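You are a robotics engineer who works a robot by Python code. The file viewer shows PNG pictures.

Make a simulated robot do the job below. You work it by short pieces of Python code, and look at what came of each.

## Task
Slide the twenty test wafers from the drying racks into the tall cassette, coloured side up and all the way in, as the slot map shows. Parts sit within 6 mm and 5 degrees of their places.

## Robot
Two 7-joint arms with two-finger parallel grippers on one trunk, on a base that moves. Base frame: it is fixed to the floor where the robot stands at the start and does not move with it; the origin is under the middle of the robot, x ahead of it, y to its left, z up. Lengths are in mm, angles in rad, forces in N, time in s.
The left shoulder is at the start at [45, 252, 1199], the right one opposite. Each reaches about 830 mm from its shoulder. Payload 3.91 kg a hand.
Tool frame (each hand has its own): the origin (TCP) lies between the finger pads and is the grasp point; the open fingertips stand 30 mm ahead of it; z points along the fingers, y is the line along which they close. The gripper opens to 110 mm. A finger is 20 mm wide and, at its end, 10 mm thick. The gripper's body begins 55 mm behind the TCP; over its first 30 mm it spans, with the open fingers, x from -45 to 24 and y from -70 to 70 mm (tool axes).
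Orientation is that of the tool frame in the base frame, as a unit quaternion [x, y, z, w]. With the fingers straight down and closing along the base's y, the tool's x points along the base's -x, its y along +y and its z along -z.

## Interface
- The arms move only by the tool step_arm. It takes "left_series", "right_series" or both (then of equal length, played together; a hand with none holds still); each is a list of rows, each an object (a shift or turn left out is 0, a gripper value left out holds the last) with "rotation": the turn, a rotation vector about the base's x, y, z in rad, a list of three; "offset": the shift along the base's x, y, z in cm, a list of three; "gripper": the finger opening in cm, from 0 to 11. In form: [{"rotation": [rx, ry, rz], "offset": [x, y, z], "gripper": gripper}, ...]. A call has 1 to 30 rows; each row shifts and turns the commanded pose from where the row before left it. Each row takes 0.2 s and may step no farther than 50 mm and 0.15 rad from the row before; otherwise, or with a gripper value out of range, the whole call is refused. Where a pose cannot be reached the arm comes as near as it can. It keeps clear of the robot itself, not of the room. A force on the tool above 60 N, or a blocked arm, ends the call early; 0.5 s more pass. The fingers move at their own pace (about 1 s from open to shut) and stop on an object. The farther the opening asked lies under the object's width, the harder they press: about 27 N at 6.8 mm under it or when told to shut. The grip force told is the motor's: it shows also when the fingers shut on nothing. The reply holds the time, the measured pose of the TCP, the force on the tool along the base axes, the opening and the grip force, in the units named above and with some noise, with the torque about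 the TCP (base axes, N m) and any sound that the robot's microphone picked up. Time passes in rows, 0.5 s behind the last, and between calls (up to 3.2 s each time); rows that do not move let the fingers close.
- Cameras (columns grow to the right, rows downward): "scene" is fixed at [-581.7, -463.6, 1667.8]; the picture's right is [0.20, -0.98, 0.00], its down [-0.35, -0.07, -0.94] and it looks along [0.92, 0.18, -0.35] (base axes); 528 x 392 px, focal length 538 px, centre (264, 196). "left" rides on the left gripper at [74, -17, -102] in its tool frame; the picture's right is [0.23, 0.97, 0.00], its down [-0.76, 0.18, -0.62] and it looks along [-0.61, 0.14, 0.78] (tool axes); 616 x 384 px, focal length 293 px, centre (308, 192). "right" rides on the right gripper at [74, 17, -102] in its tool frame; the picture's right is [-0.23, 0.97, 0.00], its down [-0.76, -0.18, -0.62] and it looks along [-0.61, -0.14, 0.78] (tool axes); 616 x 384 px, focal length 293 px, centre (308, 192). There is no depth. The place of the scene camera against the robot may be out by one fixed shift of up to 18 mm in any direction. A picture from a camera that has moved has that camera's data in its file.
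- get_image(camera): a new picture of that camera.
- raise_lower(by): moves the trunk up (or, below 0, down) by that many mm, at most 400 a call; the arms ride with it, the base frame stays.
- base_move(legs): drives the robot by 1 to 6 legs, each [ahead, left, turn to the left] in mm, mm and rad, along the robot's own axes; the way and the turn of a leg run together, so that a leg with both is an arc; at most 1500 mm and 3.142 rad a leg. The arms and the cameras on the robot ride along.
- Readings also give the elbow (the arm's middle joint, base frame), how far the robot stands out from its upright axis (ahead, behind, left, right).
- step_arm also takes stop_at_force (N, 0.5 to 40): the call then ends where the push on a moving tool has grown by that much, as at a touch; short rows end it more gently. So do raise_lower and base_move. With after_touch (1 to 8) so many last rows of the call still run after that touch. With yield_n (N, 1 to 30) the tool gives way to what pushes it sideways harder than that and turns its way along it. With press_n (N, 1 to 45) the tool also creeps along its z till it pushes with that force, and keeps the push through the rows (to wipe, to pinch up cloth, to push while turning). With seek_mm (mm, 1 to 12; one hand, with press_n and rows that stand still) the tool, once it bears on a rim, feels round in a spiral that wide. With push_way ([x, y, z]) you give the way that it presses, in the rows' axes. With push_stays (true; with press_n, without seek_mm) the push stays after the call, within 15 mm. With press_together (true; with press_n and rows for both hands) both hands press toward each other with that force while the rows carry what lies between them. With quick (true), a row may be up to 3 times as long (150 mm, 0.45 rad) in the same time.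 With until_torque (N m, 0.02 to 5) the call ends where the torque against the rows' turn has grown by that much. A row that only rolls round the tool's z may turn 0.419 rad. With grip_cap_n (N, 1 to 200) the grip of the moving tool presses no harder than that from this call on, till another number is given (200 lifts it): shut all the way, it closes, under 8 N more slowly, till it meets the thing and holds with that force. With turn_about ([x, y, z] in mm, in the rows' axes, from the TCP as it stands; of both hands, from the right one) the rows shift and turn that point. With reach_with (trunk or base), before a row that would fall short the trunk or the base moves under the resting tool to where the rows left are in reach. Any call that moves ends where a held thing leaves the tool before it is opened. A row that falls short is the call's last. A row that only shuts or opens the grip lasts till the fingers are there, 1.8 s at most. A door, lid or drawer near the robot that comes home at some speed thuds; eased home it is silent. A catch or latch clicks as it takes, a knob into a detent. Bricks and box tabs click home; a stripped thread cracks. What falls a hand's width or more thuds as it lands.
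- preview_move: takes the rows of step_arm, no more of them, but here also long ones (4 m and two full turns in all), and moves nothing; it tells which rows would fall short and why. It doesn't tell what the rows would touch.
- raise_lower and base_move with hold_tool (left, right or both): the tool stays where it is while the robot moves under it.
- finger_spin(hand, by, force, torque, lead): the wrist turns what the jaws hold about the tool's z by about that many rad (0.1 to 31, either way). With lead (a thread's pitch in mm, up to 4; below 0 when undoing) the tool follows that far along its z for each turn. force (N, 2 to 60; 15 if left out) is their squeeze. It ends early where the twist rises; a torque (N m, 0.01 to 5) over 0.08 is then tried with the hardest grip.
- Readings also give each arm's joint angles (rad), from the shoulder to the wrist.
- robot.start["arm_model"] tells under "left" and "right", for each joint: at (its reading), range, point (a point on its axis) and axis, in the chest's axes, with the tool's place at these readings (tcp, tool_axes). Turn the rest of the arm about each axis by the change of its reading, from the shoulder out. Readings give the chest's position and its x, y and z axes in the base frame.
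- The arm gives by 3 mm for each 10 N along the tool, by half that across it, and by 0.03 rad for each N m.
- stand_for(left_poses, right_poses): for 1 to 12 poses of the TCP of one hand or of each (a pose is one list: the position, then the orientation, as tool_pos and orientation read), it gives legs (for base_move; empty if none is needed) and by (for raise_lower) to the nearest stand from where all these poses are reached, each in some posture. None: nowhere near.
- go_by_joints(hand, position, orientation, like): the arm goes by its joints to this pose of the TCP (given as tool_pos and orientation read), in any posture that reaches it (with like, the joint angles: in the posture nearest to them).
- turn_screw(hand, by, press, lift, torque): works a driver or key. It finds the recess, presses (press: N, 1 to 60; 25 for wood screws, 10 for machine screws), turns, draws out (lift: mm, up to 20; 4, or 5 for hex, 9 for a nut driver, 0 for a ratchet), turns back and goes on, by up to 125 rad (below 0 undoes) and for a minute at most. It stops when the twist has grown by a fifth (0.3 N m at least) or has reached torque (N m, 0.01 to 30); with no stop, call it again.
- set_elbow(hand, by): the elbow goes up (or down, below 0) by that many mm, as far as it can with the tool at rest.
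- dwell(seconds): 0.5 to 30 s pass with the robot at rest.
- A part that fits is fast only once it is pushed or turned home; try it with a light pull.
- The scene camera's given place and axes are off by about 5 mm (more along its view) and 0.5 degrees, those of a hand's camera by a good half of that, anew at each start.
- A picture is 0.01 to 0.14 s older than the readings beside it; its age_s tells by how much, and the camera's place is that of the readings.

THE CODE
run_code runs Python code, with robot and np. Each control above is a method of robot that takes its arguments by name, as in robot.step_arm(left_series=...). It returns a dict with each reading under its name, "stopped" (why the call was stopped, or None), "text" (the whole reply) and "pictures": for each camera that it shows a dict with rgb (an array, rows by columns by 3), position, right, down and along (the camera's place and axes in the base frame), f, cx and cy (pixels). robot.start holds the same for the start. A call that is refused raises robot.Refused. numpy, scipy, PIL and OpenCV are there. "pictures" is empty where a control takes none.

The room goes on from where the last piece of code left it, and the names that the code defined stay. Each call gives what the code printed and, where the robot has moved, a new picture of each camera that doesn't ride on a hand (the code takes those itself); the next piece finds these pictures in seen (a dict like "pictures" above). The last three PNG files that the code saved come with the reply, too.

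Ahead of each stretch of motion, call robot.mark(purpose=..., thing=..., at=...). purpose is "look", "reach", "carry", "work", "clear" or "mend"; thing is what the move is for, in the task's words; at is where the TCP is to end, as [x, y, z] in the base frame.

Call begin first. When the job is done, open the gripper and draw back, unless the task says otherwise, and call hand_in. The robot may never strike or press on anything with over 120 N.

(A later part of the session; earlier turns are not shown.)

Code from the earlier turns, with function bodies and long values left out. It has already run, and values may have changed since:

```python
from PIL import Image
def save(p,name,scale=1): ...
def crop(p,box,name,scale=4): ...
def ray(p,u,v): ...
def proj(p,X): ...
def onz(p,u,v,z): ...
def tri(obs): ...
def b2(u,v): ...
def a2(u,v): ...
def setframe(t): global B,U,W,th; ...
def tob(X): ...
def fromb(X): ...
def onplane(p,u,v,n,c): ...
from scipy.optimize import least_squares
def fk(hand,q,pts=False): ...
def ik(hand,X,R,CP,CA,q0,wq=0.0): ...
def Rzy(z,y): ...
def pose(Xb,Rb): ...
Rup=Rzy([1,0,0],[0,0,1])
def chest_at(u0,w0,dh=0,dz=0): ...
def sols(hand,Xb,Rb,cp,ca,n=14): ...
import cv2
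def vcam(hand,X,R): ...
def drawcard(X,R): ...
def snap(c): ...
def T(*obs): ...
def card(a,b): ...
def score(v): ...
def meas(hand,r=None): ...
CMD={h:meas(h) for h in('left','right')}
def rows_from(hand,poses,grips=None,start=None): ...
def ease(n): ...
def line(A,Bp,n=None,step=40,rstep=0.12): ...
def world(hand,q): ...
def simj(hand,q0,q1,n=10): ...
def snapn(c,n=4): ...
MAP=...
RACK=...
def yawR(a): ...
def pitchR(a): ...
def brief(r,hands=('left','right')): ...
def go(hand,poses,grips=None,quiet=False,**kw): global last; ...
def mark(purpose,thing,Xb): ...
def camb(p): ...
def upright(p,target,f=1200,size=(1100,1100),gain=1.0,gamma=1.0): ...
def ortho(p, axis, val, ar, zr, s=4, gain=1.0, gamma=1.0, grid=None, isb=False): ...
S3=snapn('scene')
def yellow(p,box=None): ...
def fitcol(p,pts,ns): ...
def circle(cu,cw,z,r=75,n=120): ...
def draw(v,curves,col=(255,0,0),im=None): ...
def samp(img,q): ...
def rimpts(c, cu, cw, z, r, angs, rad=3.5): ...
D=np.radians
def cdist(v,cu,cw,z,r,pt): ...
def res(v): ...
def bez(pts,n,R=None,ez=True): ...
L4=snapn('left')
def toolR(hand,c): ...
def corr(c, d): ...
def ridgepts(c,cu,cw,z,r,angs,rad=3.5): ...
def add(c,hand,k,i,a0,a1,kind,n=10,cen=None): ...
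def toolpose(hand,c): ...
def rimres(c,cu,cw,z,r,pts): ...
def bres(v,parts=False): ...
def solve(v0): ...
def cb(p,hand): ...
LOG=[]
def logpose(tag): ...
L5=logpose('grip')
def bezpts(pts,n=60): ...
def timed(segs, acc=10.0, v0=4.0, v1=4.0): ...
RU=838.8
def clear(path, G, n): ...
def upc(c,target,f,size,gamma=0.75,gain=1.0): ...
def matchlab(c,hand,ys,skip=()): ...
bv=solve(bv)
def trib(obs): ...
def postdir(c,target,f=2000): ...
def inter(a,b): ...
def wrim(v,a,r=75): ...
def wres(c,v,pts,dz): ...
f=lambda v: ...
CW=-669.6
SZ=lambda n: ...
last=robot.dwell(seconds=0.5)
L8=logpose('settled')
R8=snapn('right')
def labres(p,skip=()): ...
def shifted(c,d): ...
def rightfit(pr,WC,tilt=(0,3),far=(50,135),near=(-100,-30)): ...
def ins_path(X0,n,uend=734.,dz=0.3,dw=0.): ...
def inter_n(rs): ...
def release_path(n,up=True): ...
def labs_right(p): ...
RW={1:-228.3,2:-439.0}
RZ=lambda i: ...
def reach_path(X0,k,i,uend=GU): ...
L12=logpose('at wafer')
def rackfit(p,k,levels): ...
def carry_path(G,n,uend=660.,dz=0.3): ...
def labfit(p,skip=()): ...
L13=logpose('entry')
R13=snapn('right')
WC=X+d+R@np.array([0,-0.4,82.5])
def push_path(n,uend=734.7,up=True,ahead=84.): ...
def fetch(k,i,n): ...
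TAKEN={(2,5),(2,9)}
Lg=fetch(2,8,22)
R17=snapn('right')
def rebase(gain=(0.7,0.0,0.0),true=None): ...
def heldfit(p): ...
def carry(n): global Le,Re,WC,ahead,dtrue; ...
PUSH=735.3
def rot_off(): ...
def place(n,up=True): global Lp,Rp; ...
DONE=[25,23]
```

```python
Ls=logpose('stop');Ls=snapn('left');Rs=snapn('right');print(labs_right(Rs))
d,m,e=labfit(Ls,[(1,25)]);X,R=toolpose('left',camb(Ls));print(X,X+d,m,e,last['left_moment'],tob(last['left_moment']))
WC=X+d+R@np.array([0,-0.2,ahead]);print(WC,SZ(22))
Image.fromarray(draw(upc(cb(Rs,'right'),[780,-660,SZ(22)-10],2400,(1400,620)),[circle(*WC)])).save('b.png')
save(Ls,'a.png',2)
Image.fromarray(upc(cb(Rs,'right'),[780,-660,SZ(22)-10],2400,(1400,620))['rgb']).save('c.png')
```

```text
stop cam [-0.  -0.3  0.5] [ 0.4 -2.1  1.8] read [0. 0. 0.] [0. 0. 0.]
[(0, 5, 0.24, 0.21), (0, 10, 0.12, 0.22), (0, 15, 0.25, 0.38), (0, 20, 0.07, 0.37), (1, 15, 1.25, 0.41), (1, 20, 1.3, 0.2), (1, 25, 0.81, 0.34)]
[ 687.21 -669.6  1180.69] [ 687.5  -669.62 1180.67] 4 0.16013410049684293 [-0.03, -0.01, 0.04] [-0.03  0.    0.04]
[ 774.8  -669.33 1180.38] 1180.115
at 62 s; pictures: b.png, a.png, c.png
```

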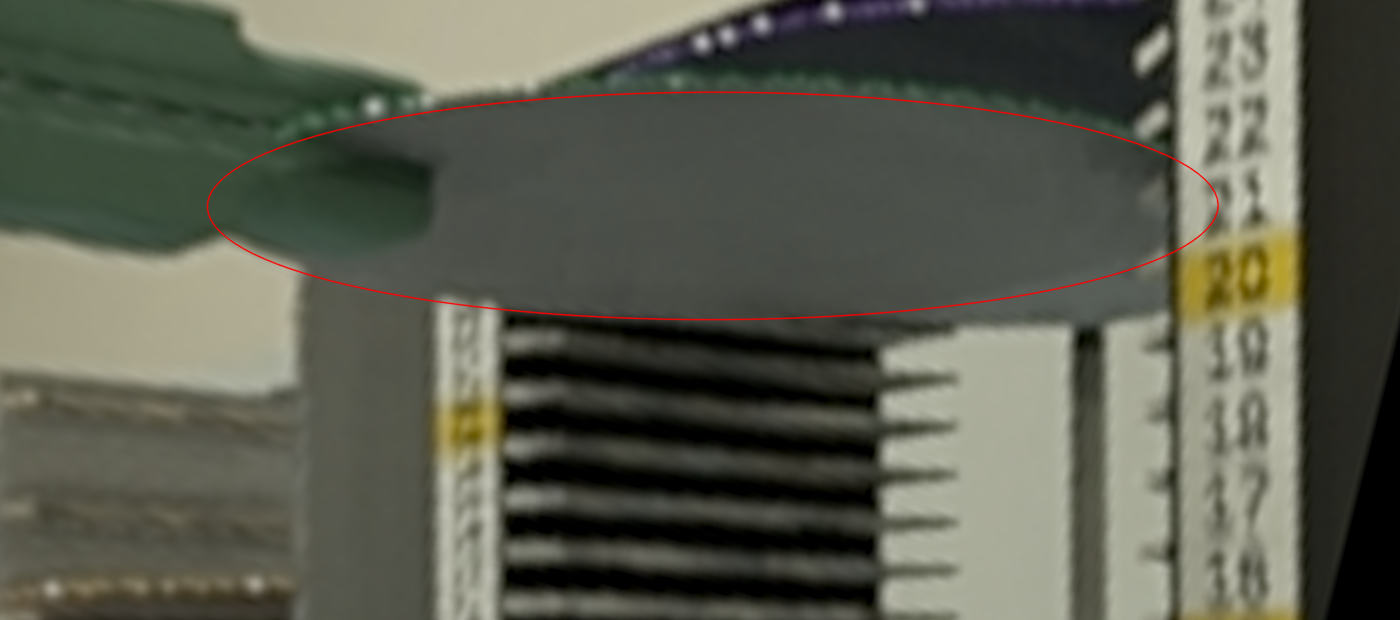

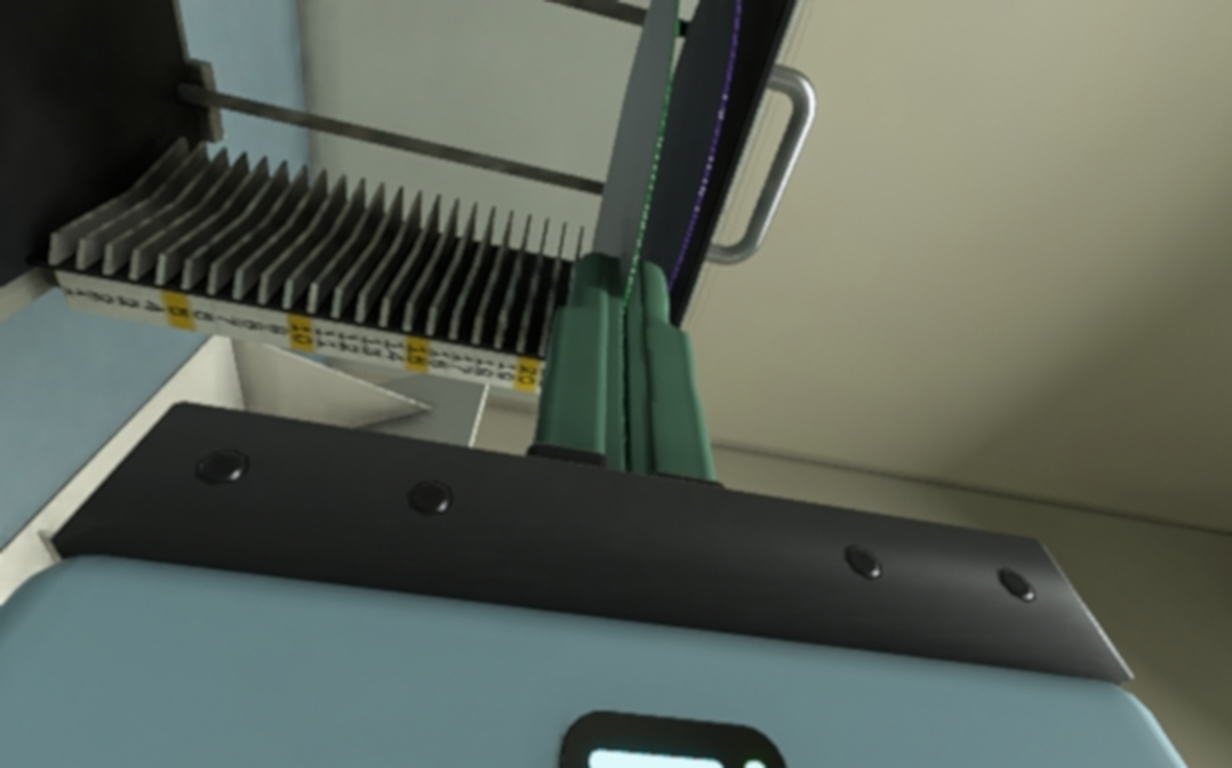

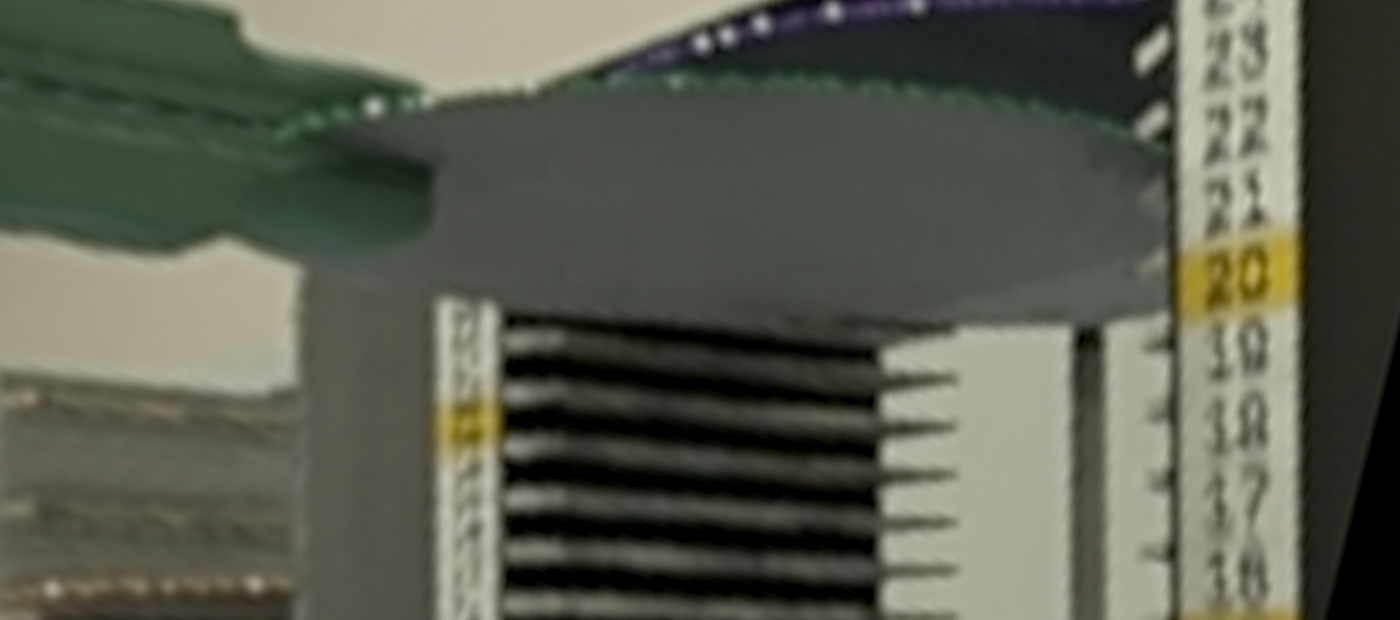

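```python
Ss=snapn('scene',6)
crop(Ss,(255,130,335,185),'a.png',16)
# wafer's rim close to the right post, right camera
Image.fromarray(upc(cb(Rs,'right'),[792,-742,SZ(22)],7000,(1200,900),gamma=0.7)['rgb']).save('b.png')
# rim against the fingers: left camera, this wafer and the two before
ims=[np.asarray(Image.fromarray(np.clip(p['rgb']*1.5,0,255).astype(np.uint8)).crop((285,0,355,175)).resize((420,1050),Image.BICUBIC)) for p in(L8,L13,Le,Ls)]
Image.fromarray(np.hstack(ims)).save('c.png')
```

```text
at 62 s; pictures: a.png, b.png, c.png
```

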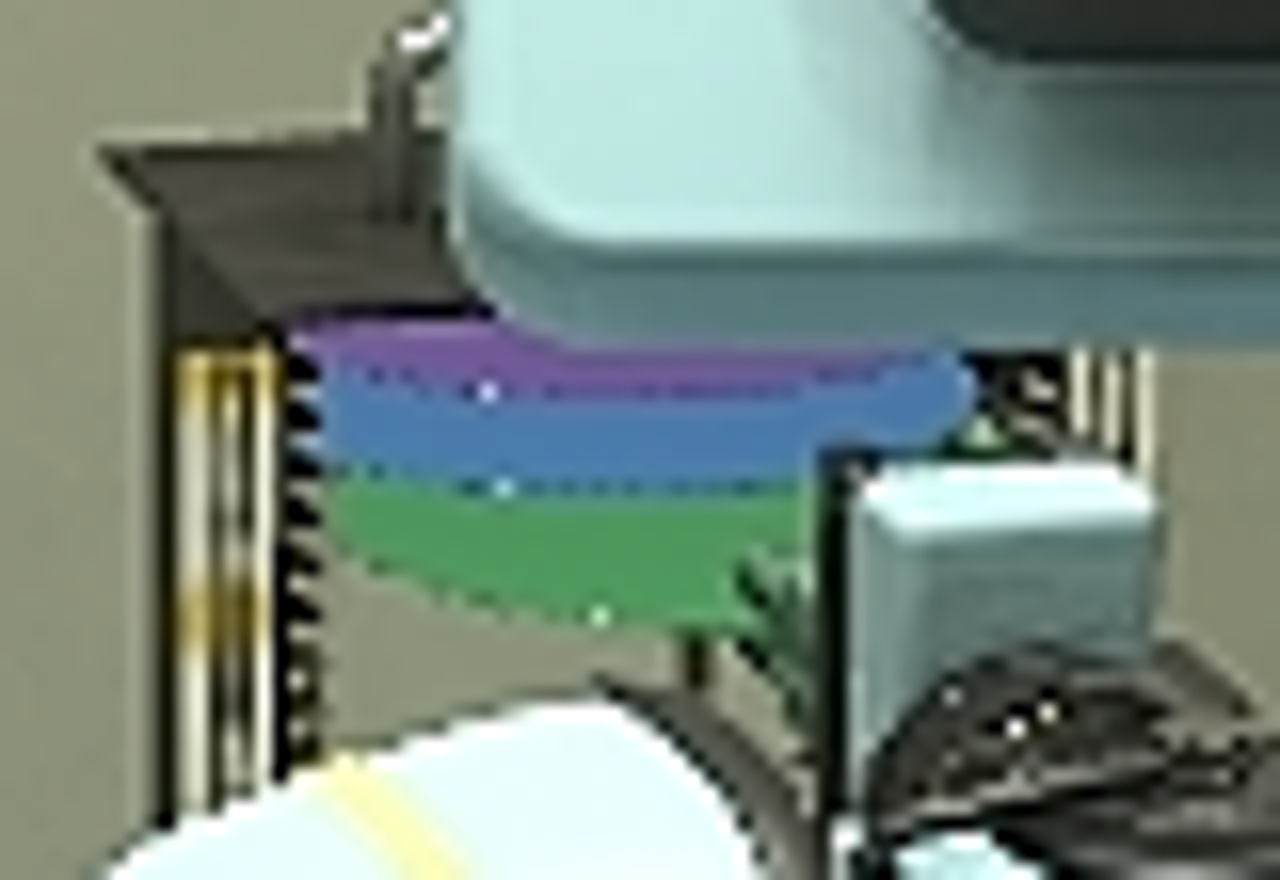

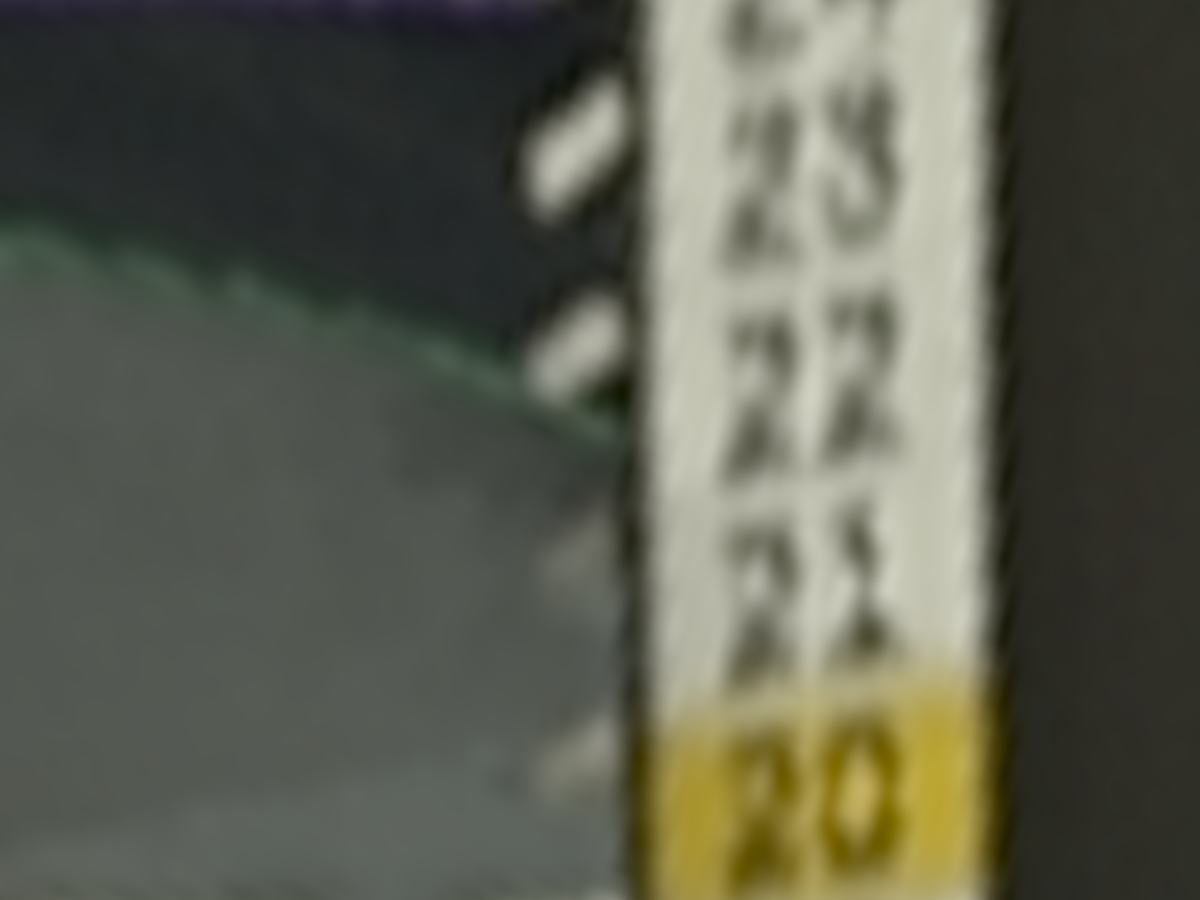

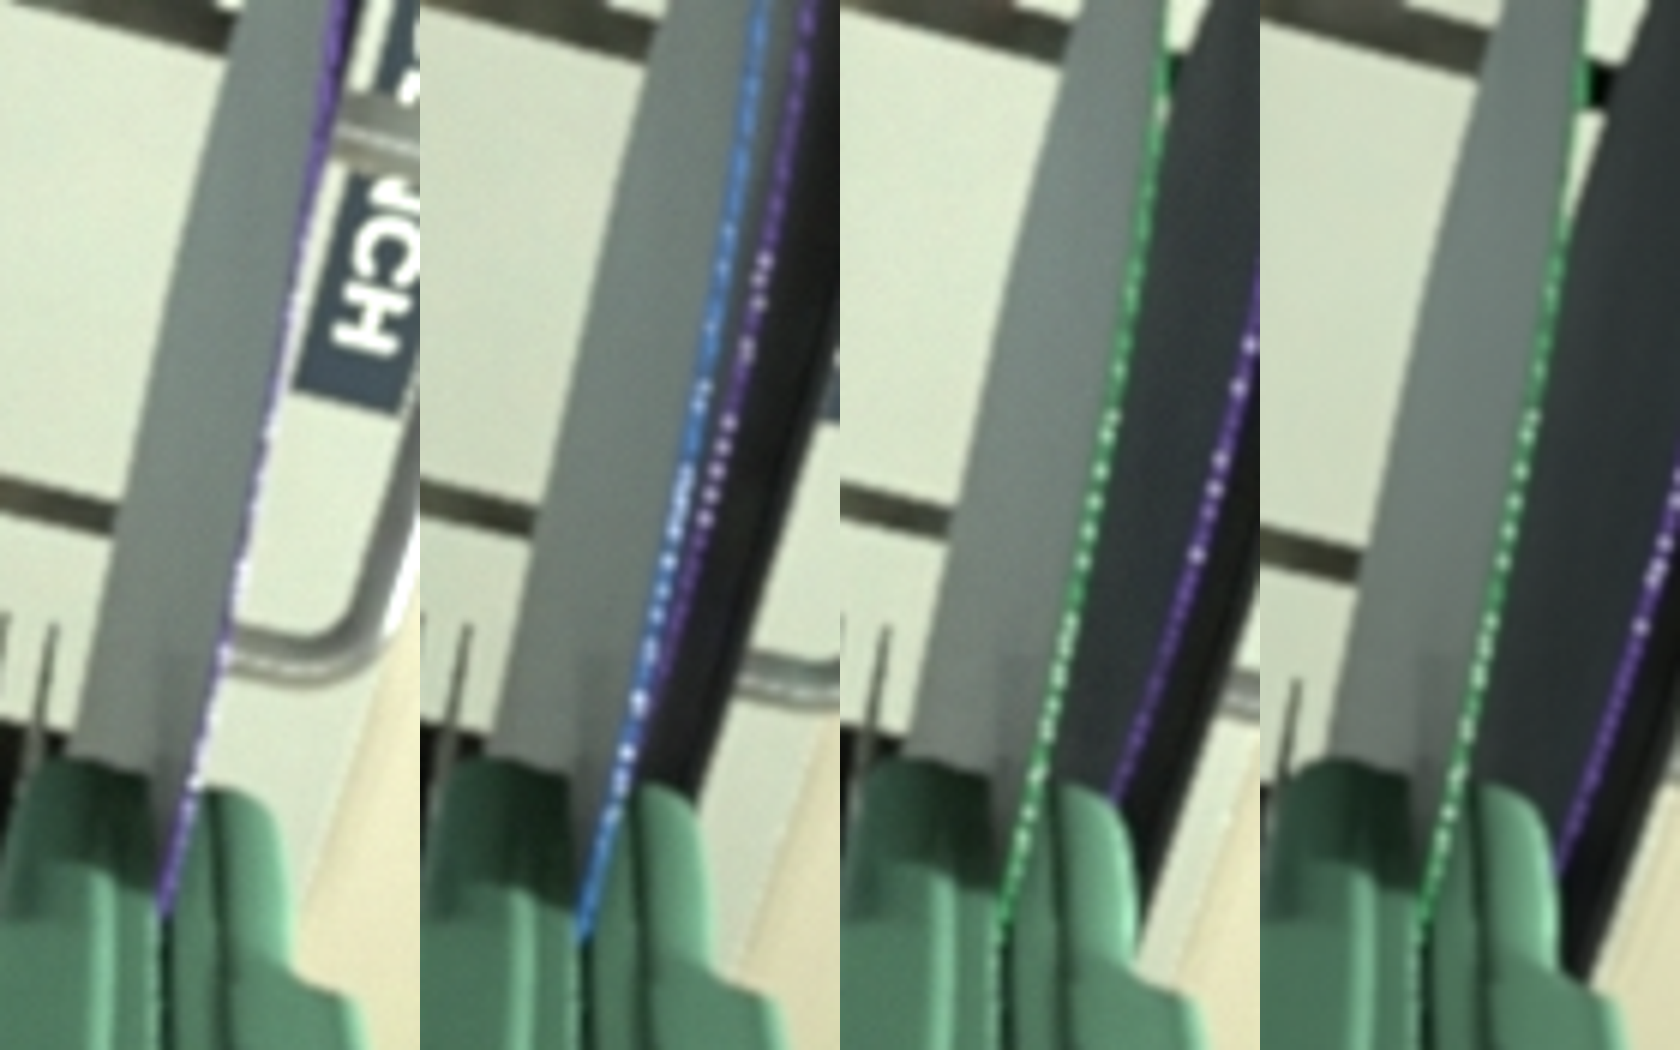

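```python
cS=camb(Ss)
# scene camera from the stacks (first pictures) and labels
cS0=camb(S3);ys=yellow(S3);print(ys[(ys[:,0]>255)&(ys[:,0]<335)&(ys[:,1]<200)])
def sres(d,obs,labs):
    c=corr(cS0,d);o=[rimres(c,RU,RW[k],RZ(i),75.6,pts)/.25 for k,i,pts in obs]
    o+=[(proj(c,X)-q)/.3 for X,q in labs]
    return np.r_[np.concatenate(o),d[:3]/10,d[3:]/9]
print([proj(cS0,[bv[20+2*s],bv[21+2*s],SZ(n)]) for s in(0,1) for n in(15,20)])
ds=np.zeros(6)
q0=proj(cS0,circle(RU,RW[2],RZ(9)));print(q0.min(0),q0.max(0))
im=cv2.resize(np.clip(S3['rgb'],0,255).astype(np.uint8)[130:230,110:340],None,fx=7,fy=7,interpolation=cv2.INTER_CUBIC)
def drawc(im,c,curves,x0,y0,s,col=(255,0,0)):
    for cv in curves:
        q=(((proj(c,cv)-[x0,y0])*s-0.5)*16).round().astype(np.int32);cv2.polylines(im,[q],False,col,1,cv2.LINE_AA,4)
    return im
Image.fromarray(drawc(im,cS0,[circle(RU,RW[k],RZ(i)) for k in(1,2) for i in(9,5)],110,130,7)).save('a.png')
```

```text
[[268.25 153.69  19.48]
 [324.03 164.31  11.48]
 [268.57 168.76  20.16]
 [321.02 178.65   8.35]
 [269.15 183.29  20.77]]
[array([277.17, 184.15]), array([277.31, 169.45]), array([331.6 , 179.98]), array([332.28, 165.56])]
[203.79 151.18] [253.03 165.36]
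at 62 s; pictures: a.png
```

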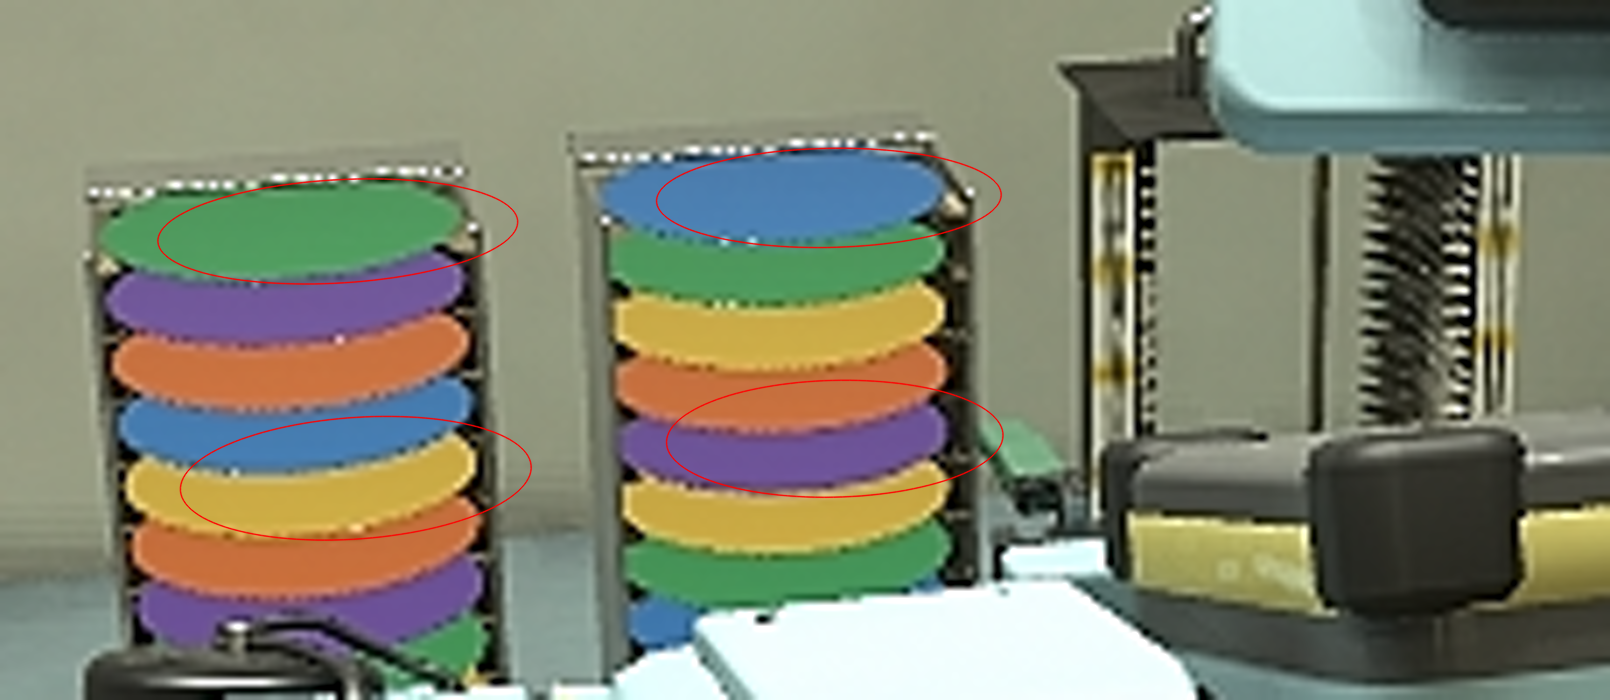

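```python
labs=[([bv[20],bv[21],SZ(20)],np.array([268.57,168.76])),([bv[20],bv[21],SZ(15)],np.array([269.15,183.29])),([bv[22],bv[23],SZ(20)],np.array([324.03,164.31]))]
ds=np.array([0,0,0,-1.5,15.,0])
if proj(corr(cS0,ds),labs[0][0])[0]>278: ds[4]*=-1
for it in range(2):
    c=corr(cS0,ds)
    obs=[(k,i,rimpts(c,RU,RW[k],RZ(i),75.6,D(np.linspace(-180,180,40)) if i==9 else D(np.linspace(85,255,18)),2.5)) for k in(1,2) for i in(9,8,7,6,5)]
    s=least_squares(sres,ds,args=(obs,labs),loss='soft_l1');ds=s.x;print(ds,np.median(abs(s.fun)),s.fun[-12:-6]*.3)
c=corr(cS,ds)
im=cv2.resize(np.clip(Ss['rgb'],0,255).astype(np.uint8)[140:180,260:335],None,fx=20,fy=20,interpolation=cv2.INTER_CUBIC)
drawc(im,c,[circle(*WC),circle(840,-669,SZ(23)-3),circle(840,-669,SZ(25)-3)],260,140,20)
drawc(im,c,[np.array([[789,w,SZ(15)],[789,w,SZ(25)]]) for w in(-571.4,-589.8,-748.2,-766.6)],260,140,20,(0,255,255))
Image.fromarray(im).save('a.png')
pg=rimpts(c,*WC,75,D(np.linspace(85,185,14)),2.5);print(wres(c,np.r_[WC,0,0],pg,0))
pb=rimpts(c,840,-669,SZ(23)-3,75,D(np.linspace(110,260,14)),2.0);print(wres(c,np.r_[840,-669,SZ(23)-3,0,0],pb,0))
```

```text
[18.11  0.18 -2.85 -1.65  3.8   3.77] 0.788236955607348 [ 0.64 -0.23  0.04 -0.09  0.15  0.14]
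[18.21 -1.86 -4.36 -2.85  3.84  2.98] 0.7388821608283969 [ 0.61 -0.19 -0.01 -0.06  0.08  0.22]
[-1.4  -1.03  0.06  0.02  0.7  -0.19  0.07  0.59  0.03  0.27  0.39 -1.51  1.32]
[ 1.13  0.04 -0.1   0.25  0.47  0.55  0.41  0.35 -0.51 -0.74  0.14 -0.12]
at 62 s; pictures: a.png
```

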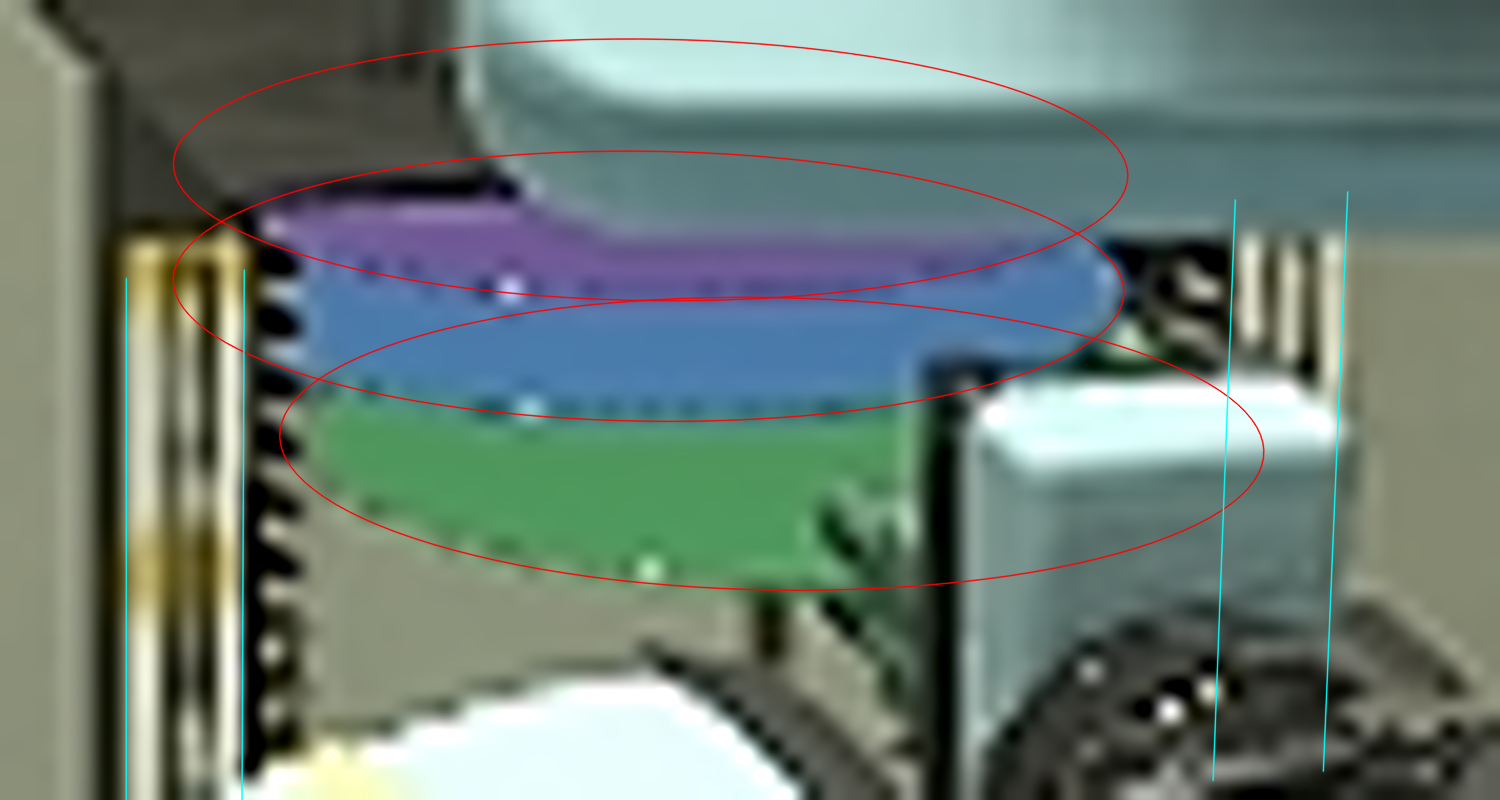

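```python
CMD['left']=(np.array([687.5,-669.6,SZ(22)+0.6]),Rup)
X0=CMD['left'][0];path=[np.array([688.5,-667.8,SZ(22)])]
path+=ins_path(path[0],22,uend=731.,dz=0.0,dw=1.8)
mark('carry','green wafer to slot 22',path[-1])
go('left',[(X,Rup) for X in path],stop_at_force=2)
Li=logpose('in');Ri=snapn('right');print(labs_right(Ri))
Image.fromarray(upc(cb(Ri,'right'),[790,-660,SZ(22)-5],2400,(1400,620))['rgb']).save('b.png')
```

```text
t=64.8 stopped=stopped in row 10 (left hand): the force on the tool changed by as much as was asked; the commanded pose now lies on the row's line, as far along as the tool got
 left X=[ 728.5 -668.  1177.9] dX=[0. 0. 0.] dR(mrad)=[0. 0. 0.] F=[ 1.1  2.1 -0.3] w=0.0 gf=26.0 q=[ 1.81  0.03 -1.51  1.44 -0.1  -1.4  -0.04] elb=[ 453. -373. 1165.]
 EXTRA: left joints allow a turn about the tool's z of: [2.793, -2.967] | stopped in row 10 (left hand): the force on the tool changed by as much as was asked; the commanded pose now lies on the row's line, as far along as the tool got
in cam [ 0.9 -1.6 -0.4] [ 2.2  1.1 -0.5] read [0. 0. 0.] [0. 0. 0.]
[(0, 5, 0.06, 0.2), (0, 10, -0.12, 0.23), (0, 15, 0.16, 0.31), (0, 20, 0.07, 0.3), (1, 15, 1.28, 0.33), (1, 20, 1.32, 0.12), (1, 25, 0.88, 0.28)]
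at 65 s; pictures: scene, b.png
```

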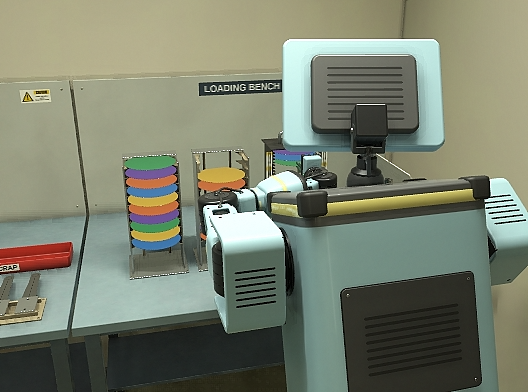

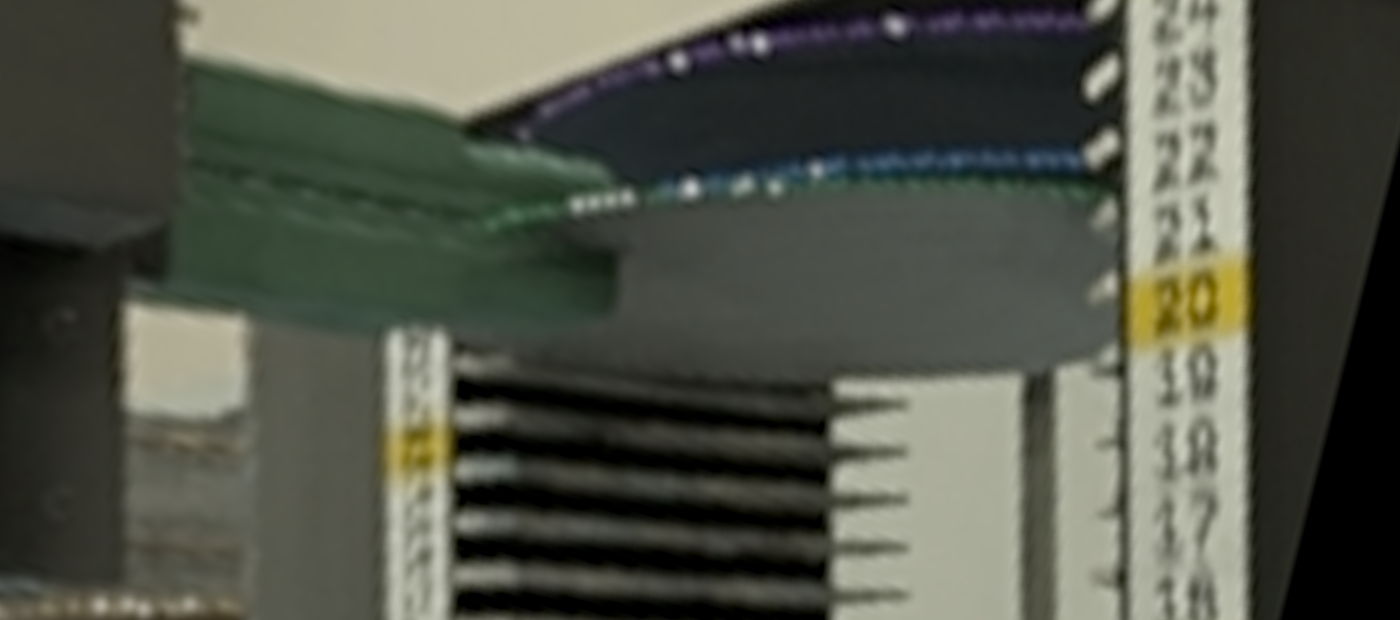

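```python
last=robot.dwell(seconds=1.0)
print({k:v for k,v in last.items() if 'left' in k and ('force' in k or 'moment' in k)})
print('mean force bench',tob(last.get('left_mean force',last['left_force'])),'moment',tob(last['left_moment']))
Li=logpose('in2')
print([ (e['tag'],e['cmd'].round(0)) for e in LOG])
```

```text
{'left_force': [-0.4, 2.0, -0.8], 'left_mean force': [-0.86, 2.03, -0.33], 'left_moment': [-0.02, 0.07, 0.21], 'left_grip_force': 25.5}
mean force bench [ 0.07  2.2  -0.33] moment [0.01 0.07 0.21]
in2 cam [ 0.8 -1.6 -0.4] [ 2.4  1.1 -0.3] read [-0.1 -0.   0.1] [0. 0. 0.]
[('grip', array([ 754., -439., 1081.])), ('mouth', array([ 615., -669., 1209.])), ('mouth2', array([ 615., -669., 1209.])), ('entry', array([ 660., -670., 1208.])), ('settled', array([ 660., -670., 1208.])), ('in', array([ 734., -670., 1207.])), ('behind', array([ 707., -670., 1198.])), ('pushed', array([ 735., -671., 1199.])), ('at wafer', array([ 754., -439., 1194.])), ('grip', array([ 756., -439., 1194.])), ('entry', array([ 660., -670., 1190.])), ('in', array([ 731., -670., 1188.])), ('pushed', array([ 735., -670., 1179.])), ('pushed', array([ 737., -670., 1179.])), ('grip', array([ 754., -439., 1166.])), ('entry', array([ 660., -670., 1180.])), ('stop', array([ 687., -669., 1180.])), ('in', array([ 729., -668., 1178.])), ('in2', array([ 729., -668., 1178.]))]
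at 66 s; pictures: scene
```

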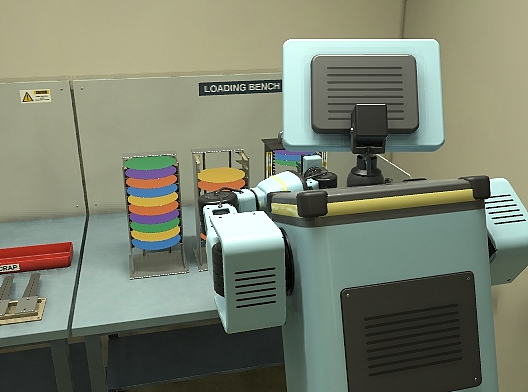

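```python
def wfit(c,cu,cw,z,kind,a0,a1,n=24,r=75.6,rad=4):
    f=ridgepts if kind=='ridge' else rimpts
    pts=f(c,cu,cw,z,r,D(np.linspace(a0,a1,n)),rad)
    if len(pts)<5: return None
    s=least_squares(lambda v:np.r_[rimres(c,v[0],v[1],v[2],r,pts)/.2,(v[2]-z)/.15,(v[0]-cu)/4,(v[1]-cw)/4],[cu,cw,z],loss='soft_l1')
    sd=np.sqrt(np.diag(np.linalg.inv(s.jac.T@s.jac)))
    return (s.x-[cu,cw,z]).round(2),sd.round(2),len(pts),round(float(np.median(abs(s.fun))*.2),2)
for nm,p in(('L4',L4),('L5',L5)):
    c=cb(p,'left');print(nm)
    for i in(0,1,2,3): print(i,wfit(c,RU,-439,RZ(i),'edge',135,262))
    for i,a1 in((7,225),(8,240)): print(i,wfit(c,RU,-439,RZ(i),'ridge',135,a1))
    print(9,wfit(c,RU,-439,RZ(9),'edge',150,255))
for nm,p,lv in(('L12',L12,(4,6,7)),('Lg',Lg,(3,4,6))):
    c=cb(p,'left');print(nm)
    for i in lv: print(i,wfit(c,RU,-439,RZ(i),'edge',135,262))
```

```text
L4
0 (array([ 0.42, -0.15, -0.12]), array([0.26, 0.21, 0.21]), 19, 0.12)
1 (array([-0.1 ,  0.14,  0.02]), array([0.23, 0.18, 0.14]), 21, 0.07)
2 (array([ 1.06, -0.86, -0.09]), array([0.37, 0.29, 0.17]), 22, 0.11)
3 (array([-0.56,  0.16,  0.02]), array([0.53, 0.4 , 0.14]), 23, 0.17)
7 (array([-0.34,  0.3 ,  0.02]), array([0.31, 0.2 , 0.15]), 22, 0.03)
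8 (array([-0.21,  0.06,  0.04]), array([0.23, 0.16, 0.15]), 20, 0.04)
9 (array([ 0.39, -0.03,  0.09]), array([0.23, 0.18, 0.18]), 22, 0.09)
L5
0 (array([-0.35,  0.05, -0.  ]), array([0.22, 0.23, 0.15]), 8, 0.03)
1 (array([-0.29, -0.21, -0.15]), array([0.25, 0.24, 0.21]), 19, 0.13)
2 (array([ 0.31, -0.91, -0.36]), array([0.35, 0.35, 0.21]), 22, 0.11)
3 (array([-2.03,  1.07, -0.08]), array([0.42, 0.41, 0.14]), 23, 0.3)
7 (array([ 1.49, -1.53, -0.01]), array([0.2 , 0.15, 0.14]), 23, 0.03)
8 (array([ 1.24, -1.47, -0.  ]), array([0.16, 0.15, 0.15]), 16, 0.05)
9 (array([ 1.46, -1.54,  0.01]), array([0.14, 0.16, 0.15]), 17, 0.07)
L12
4 (array([ 0.32, -0.29,  0.01]), array([0.2 , 0.2 , 0.15]), 11, 0.06)
6 (array([-0.35,  0.07,  0.14]), array([0.28, 0.27, 0.18]), 22, 0.19)
7 (array([ 0.97, -1.44, -0.01]), array([0.31, 0.31, 0.12]), 23, 0.13)
Lg
3 (array([-0.35,  0.42, -0.  ]), array([0.27, 0.26, 0.15]), 8, 0.02)
4 (array([ 0.36, -0.45, -0.3 ]), array([0.28, 0.27, 0.24]), 21, 0.06)
6 (array([-1.26,  0.86,  0.12]), array([0.44, 0.42, 0.16]), 23, 0.15)
at 66 s; pictures: none, as the robot has not moved
```

```python
outs=[]
for nm,pl,pr,ah,off in(('purple',L8,R8,85.5,-1.0),('blue',L13,R13,82.0,-0.2),('green',Le,Re,87.4,-0.2)):
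    if nm=='purple': LU=[bv[20],bv[22]]
    else: LU=[bv[20]+0.4,bv[22]+0.7]
    d,m,e=labfit(pl,[(1,25)]);X,R=toolpose('left',camb(pl));X=X+d;Wc=X+R@np.array([off,0,ah])
    cr=cb(pr,'right');v=upc(cr,Wc,2300,(1500,330),gamma=0.7)
    im=v['rgb'].copy()
    for q in proj(v,circle(*Wc,75,60)): cv2.circle(im,(int(q[0]),int(q[1])),1,(255,0,0),-1)
    for t in([-10,-10,30],[-10,0,30],[-10,10,30],[10,-10,30]):
        q=proj(v,X+R@np.array(t));cv2.circle(im,(int(q[0]),int(q[1])),2,(255,255,0),-1)
    outs.append(im);print(nm,X,Wc)
Image.fromarray(np.vstack(outs)).save('a.png')
```

```text
purple [ 660.3  -670.22 1207.23] [ 745.8  -670.94 1207.17]
blue [ 658.91 -668.75 1189.21] [ 740.91 -668.74 1189.24]
green [ 659.87 -667.53 1179.92] [ 747.27 -667.82 1179.81]
at 66 s; pictures: a.png
```

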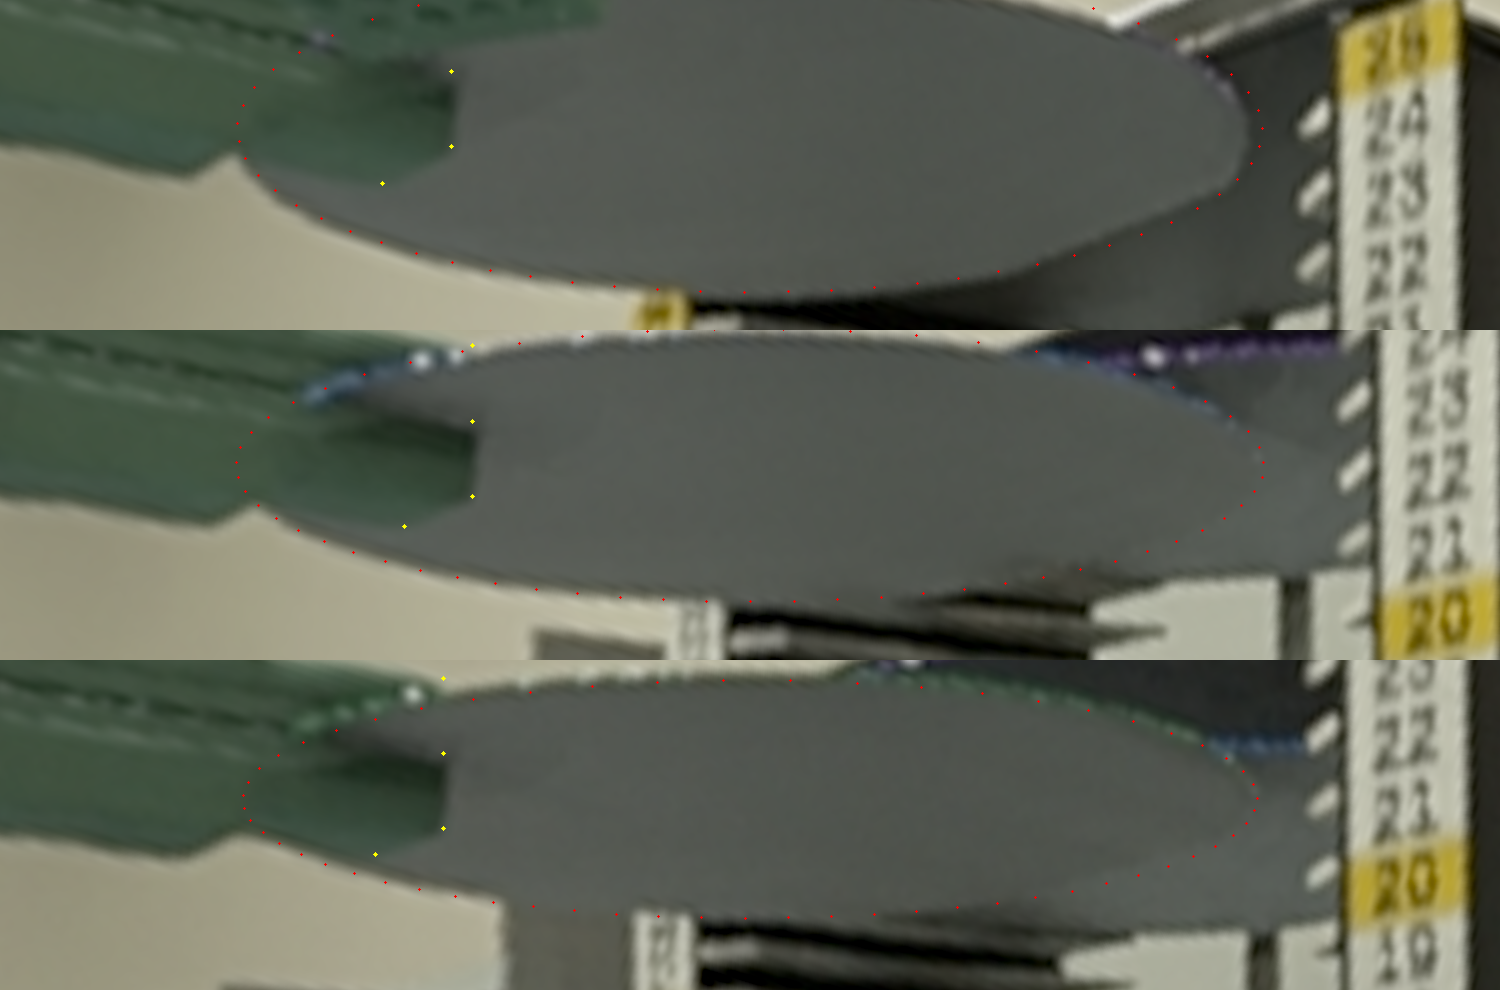

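```python
CW=-668.0
LU=[bv[20]+0.2,bv[22]+1.3]
CMD['left']=(np.array([729.0,-668.6,1178.0]),Rup)
def finish(n,up=True,Ri=None):
    global Lp,Rp
    p1,p2=push_path(n,uend=PUSH,up=up,ahead=ahead)
    mark('work','%s wafer in slot %d: let go and push all the way in'%(MAP[n],n),p2[-1][0])
    go('left',p1+p2,[8]*len(p1+p2),stop_at_force=3.5)
    if last['stopped']: CMD['left']=(CMD['left'][0],Rup)
    Lp=logpose('pushed');Rp=snapn('right',2);lr=labs_right(Rp);print('cassette du',[(a[0],a[1],round(a[2],1)) for a in lr])
    e=LOG[-1];print('TCP u at end',round(CMD['left'][0][0]+(e['dcam'][0]+e['dread'][0])/2,1))
    DONE.append(n)
    ims=[upc(cb(Ri,'right'),[790,-660,SZ(n)-5],2000,(1300,420))['rgb']] if Ri else []
    ims.append(draw(upc(cb(Rp,'right'),[790,-660,SZ(n)-5],2000,(1300,420)),[circle(840,CW,SZ(n)-3)]))
    ims.append(draw(upc(cb(Lp,'left'),[800,-690,SZ(n)-5],1000,(1300,360)),[circle(840,CW,SZ(n)-3)]))
    Image.fromarray(np.vstack(ims)).save('placed.png')
finish(22)
```

```text
t=69.2 stopped=None
 left X=[ 733.2 -667.5 1170.2] dX=[-2.1  1.1  0.4] dR(mrad)=[-2.3  3.6 -2.8] F=[-0.1  0.4  0.7] w=8.2 gf=0.0 q=[ 1.79  0.04 -1.5   1.43 -0.12 -1.37 -0.04] elb=[ 454. -374. 1160.]
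 EXTRA: left joints allow a turn about the tool's z of: [2.793, -2.967]
pushed cam [-1.9  0.6  0.5] [ 0.1  1.9 -2.4] read [-2.1  1.1  0.4] [-2.3  3.6 -2.8]
cassette du [(0, 5, 0.3), (0, 10, 0.1), (0, 15, 0.3), (0, 20, 0.2), (1, 15, 1.4), (1, 20, 1.4), (1, 25, 1.0)]
TCP u at end 733.3
at 69 s; pictures: scene, placed.png
```

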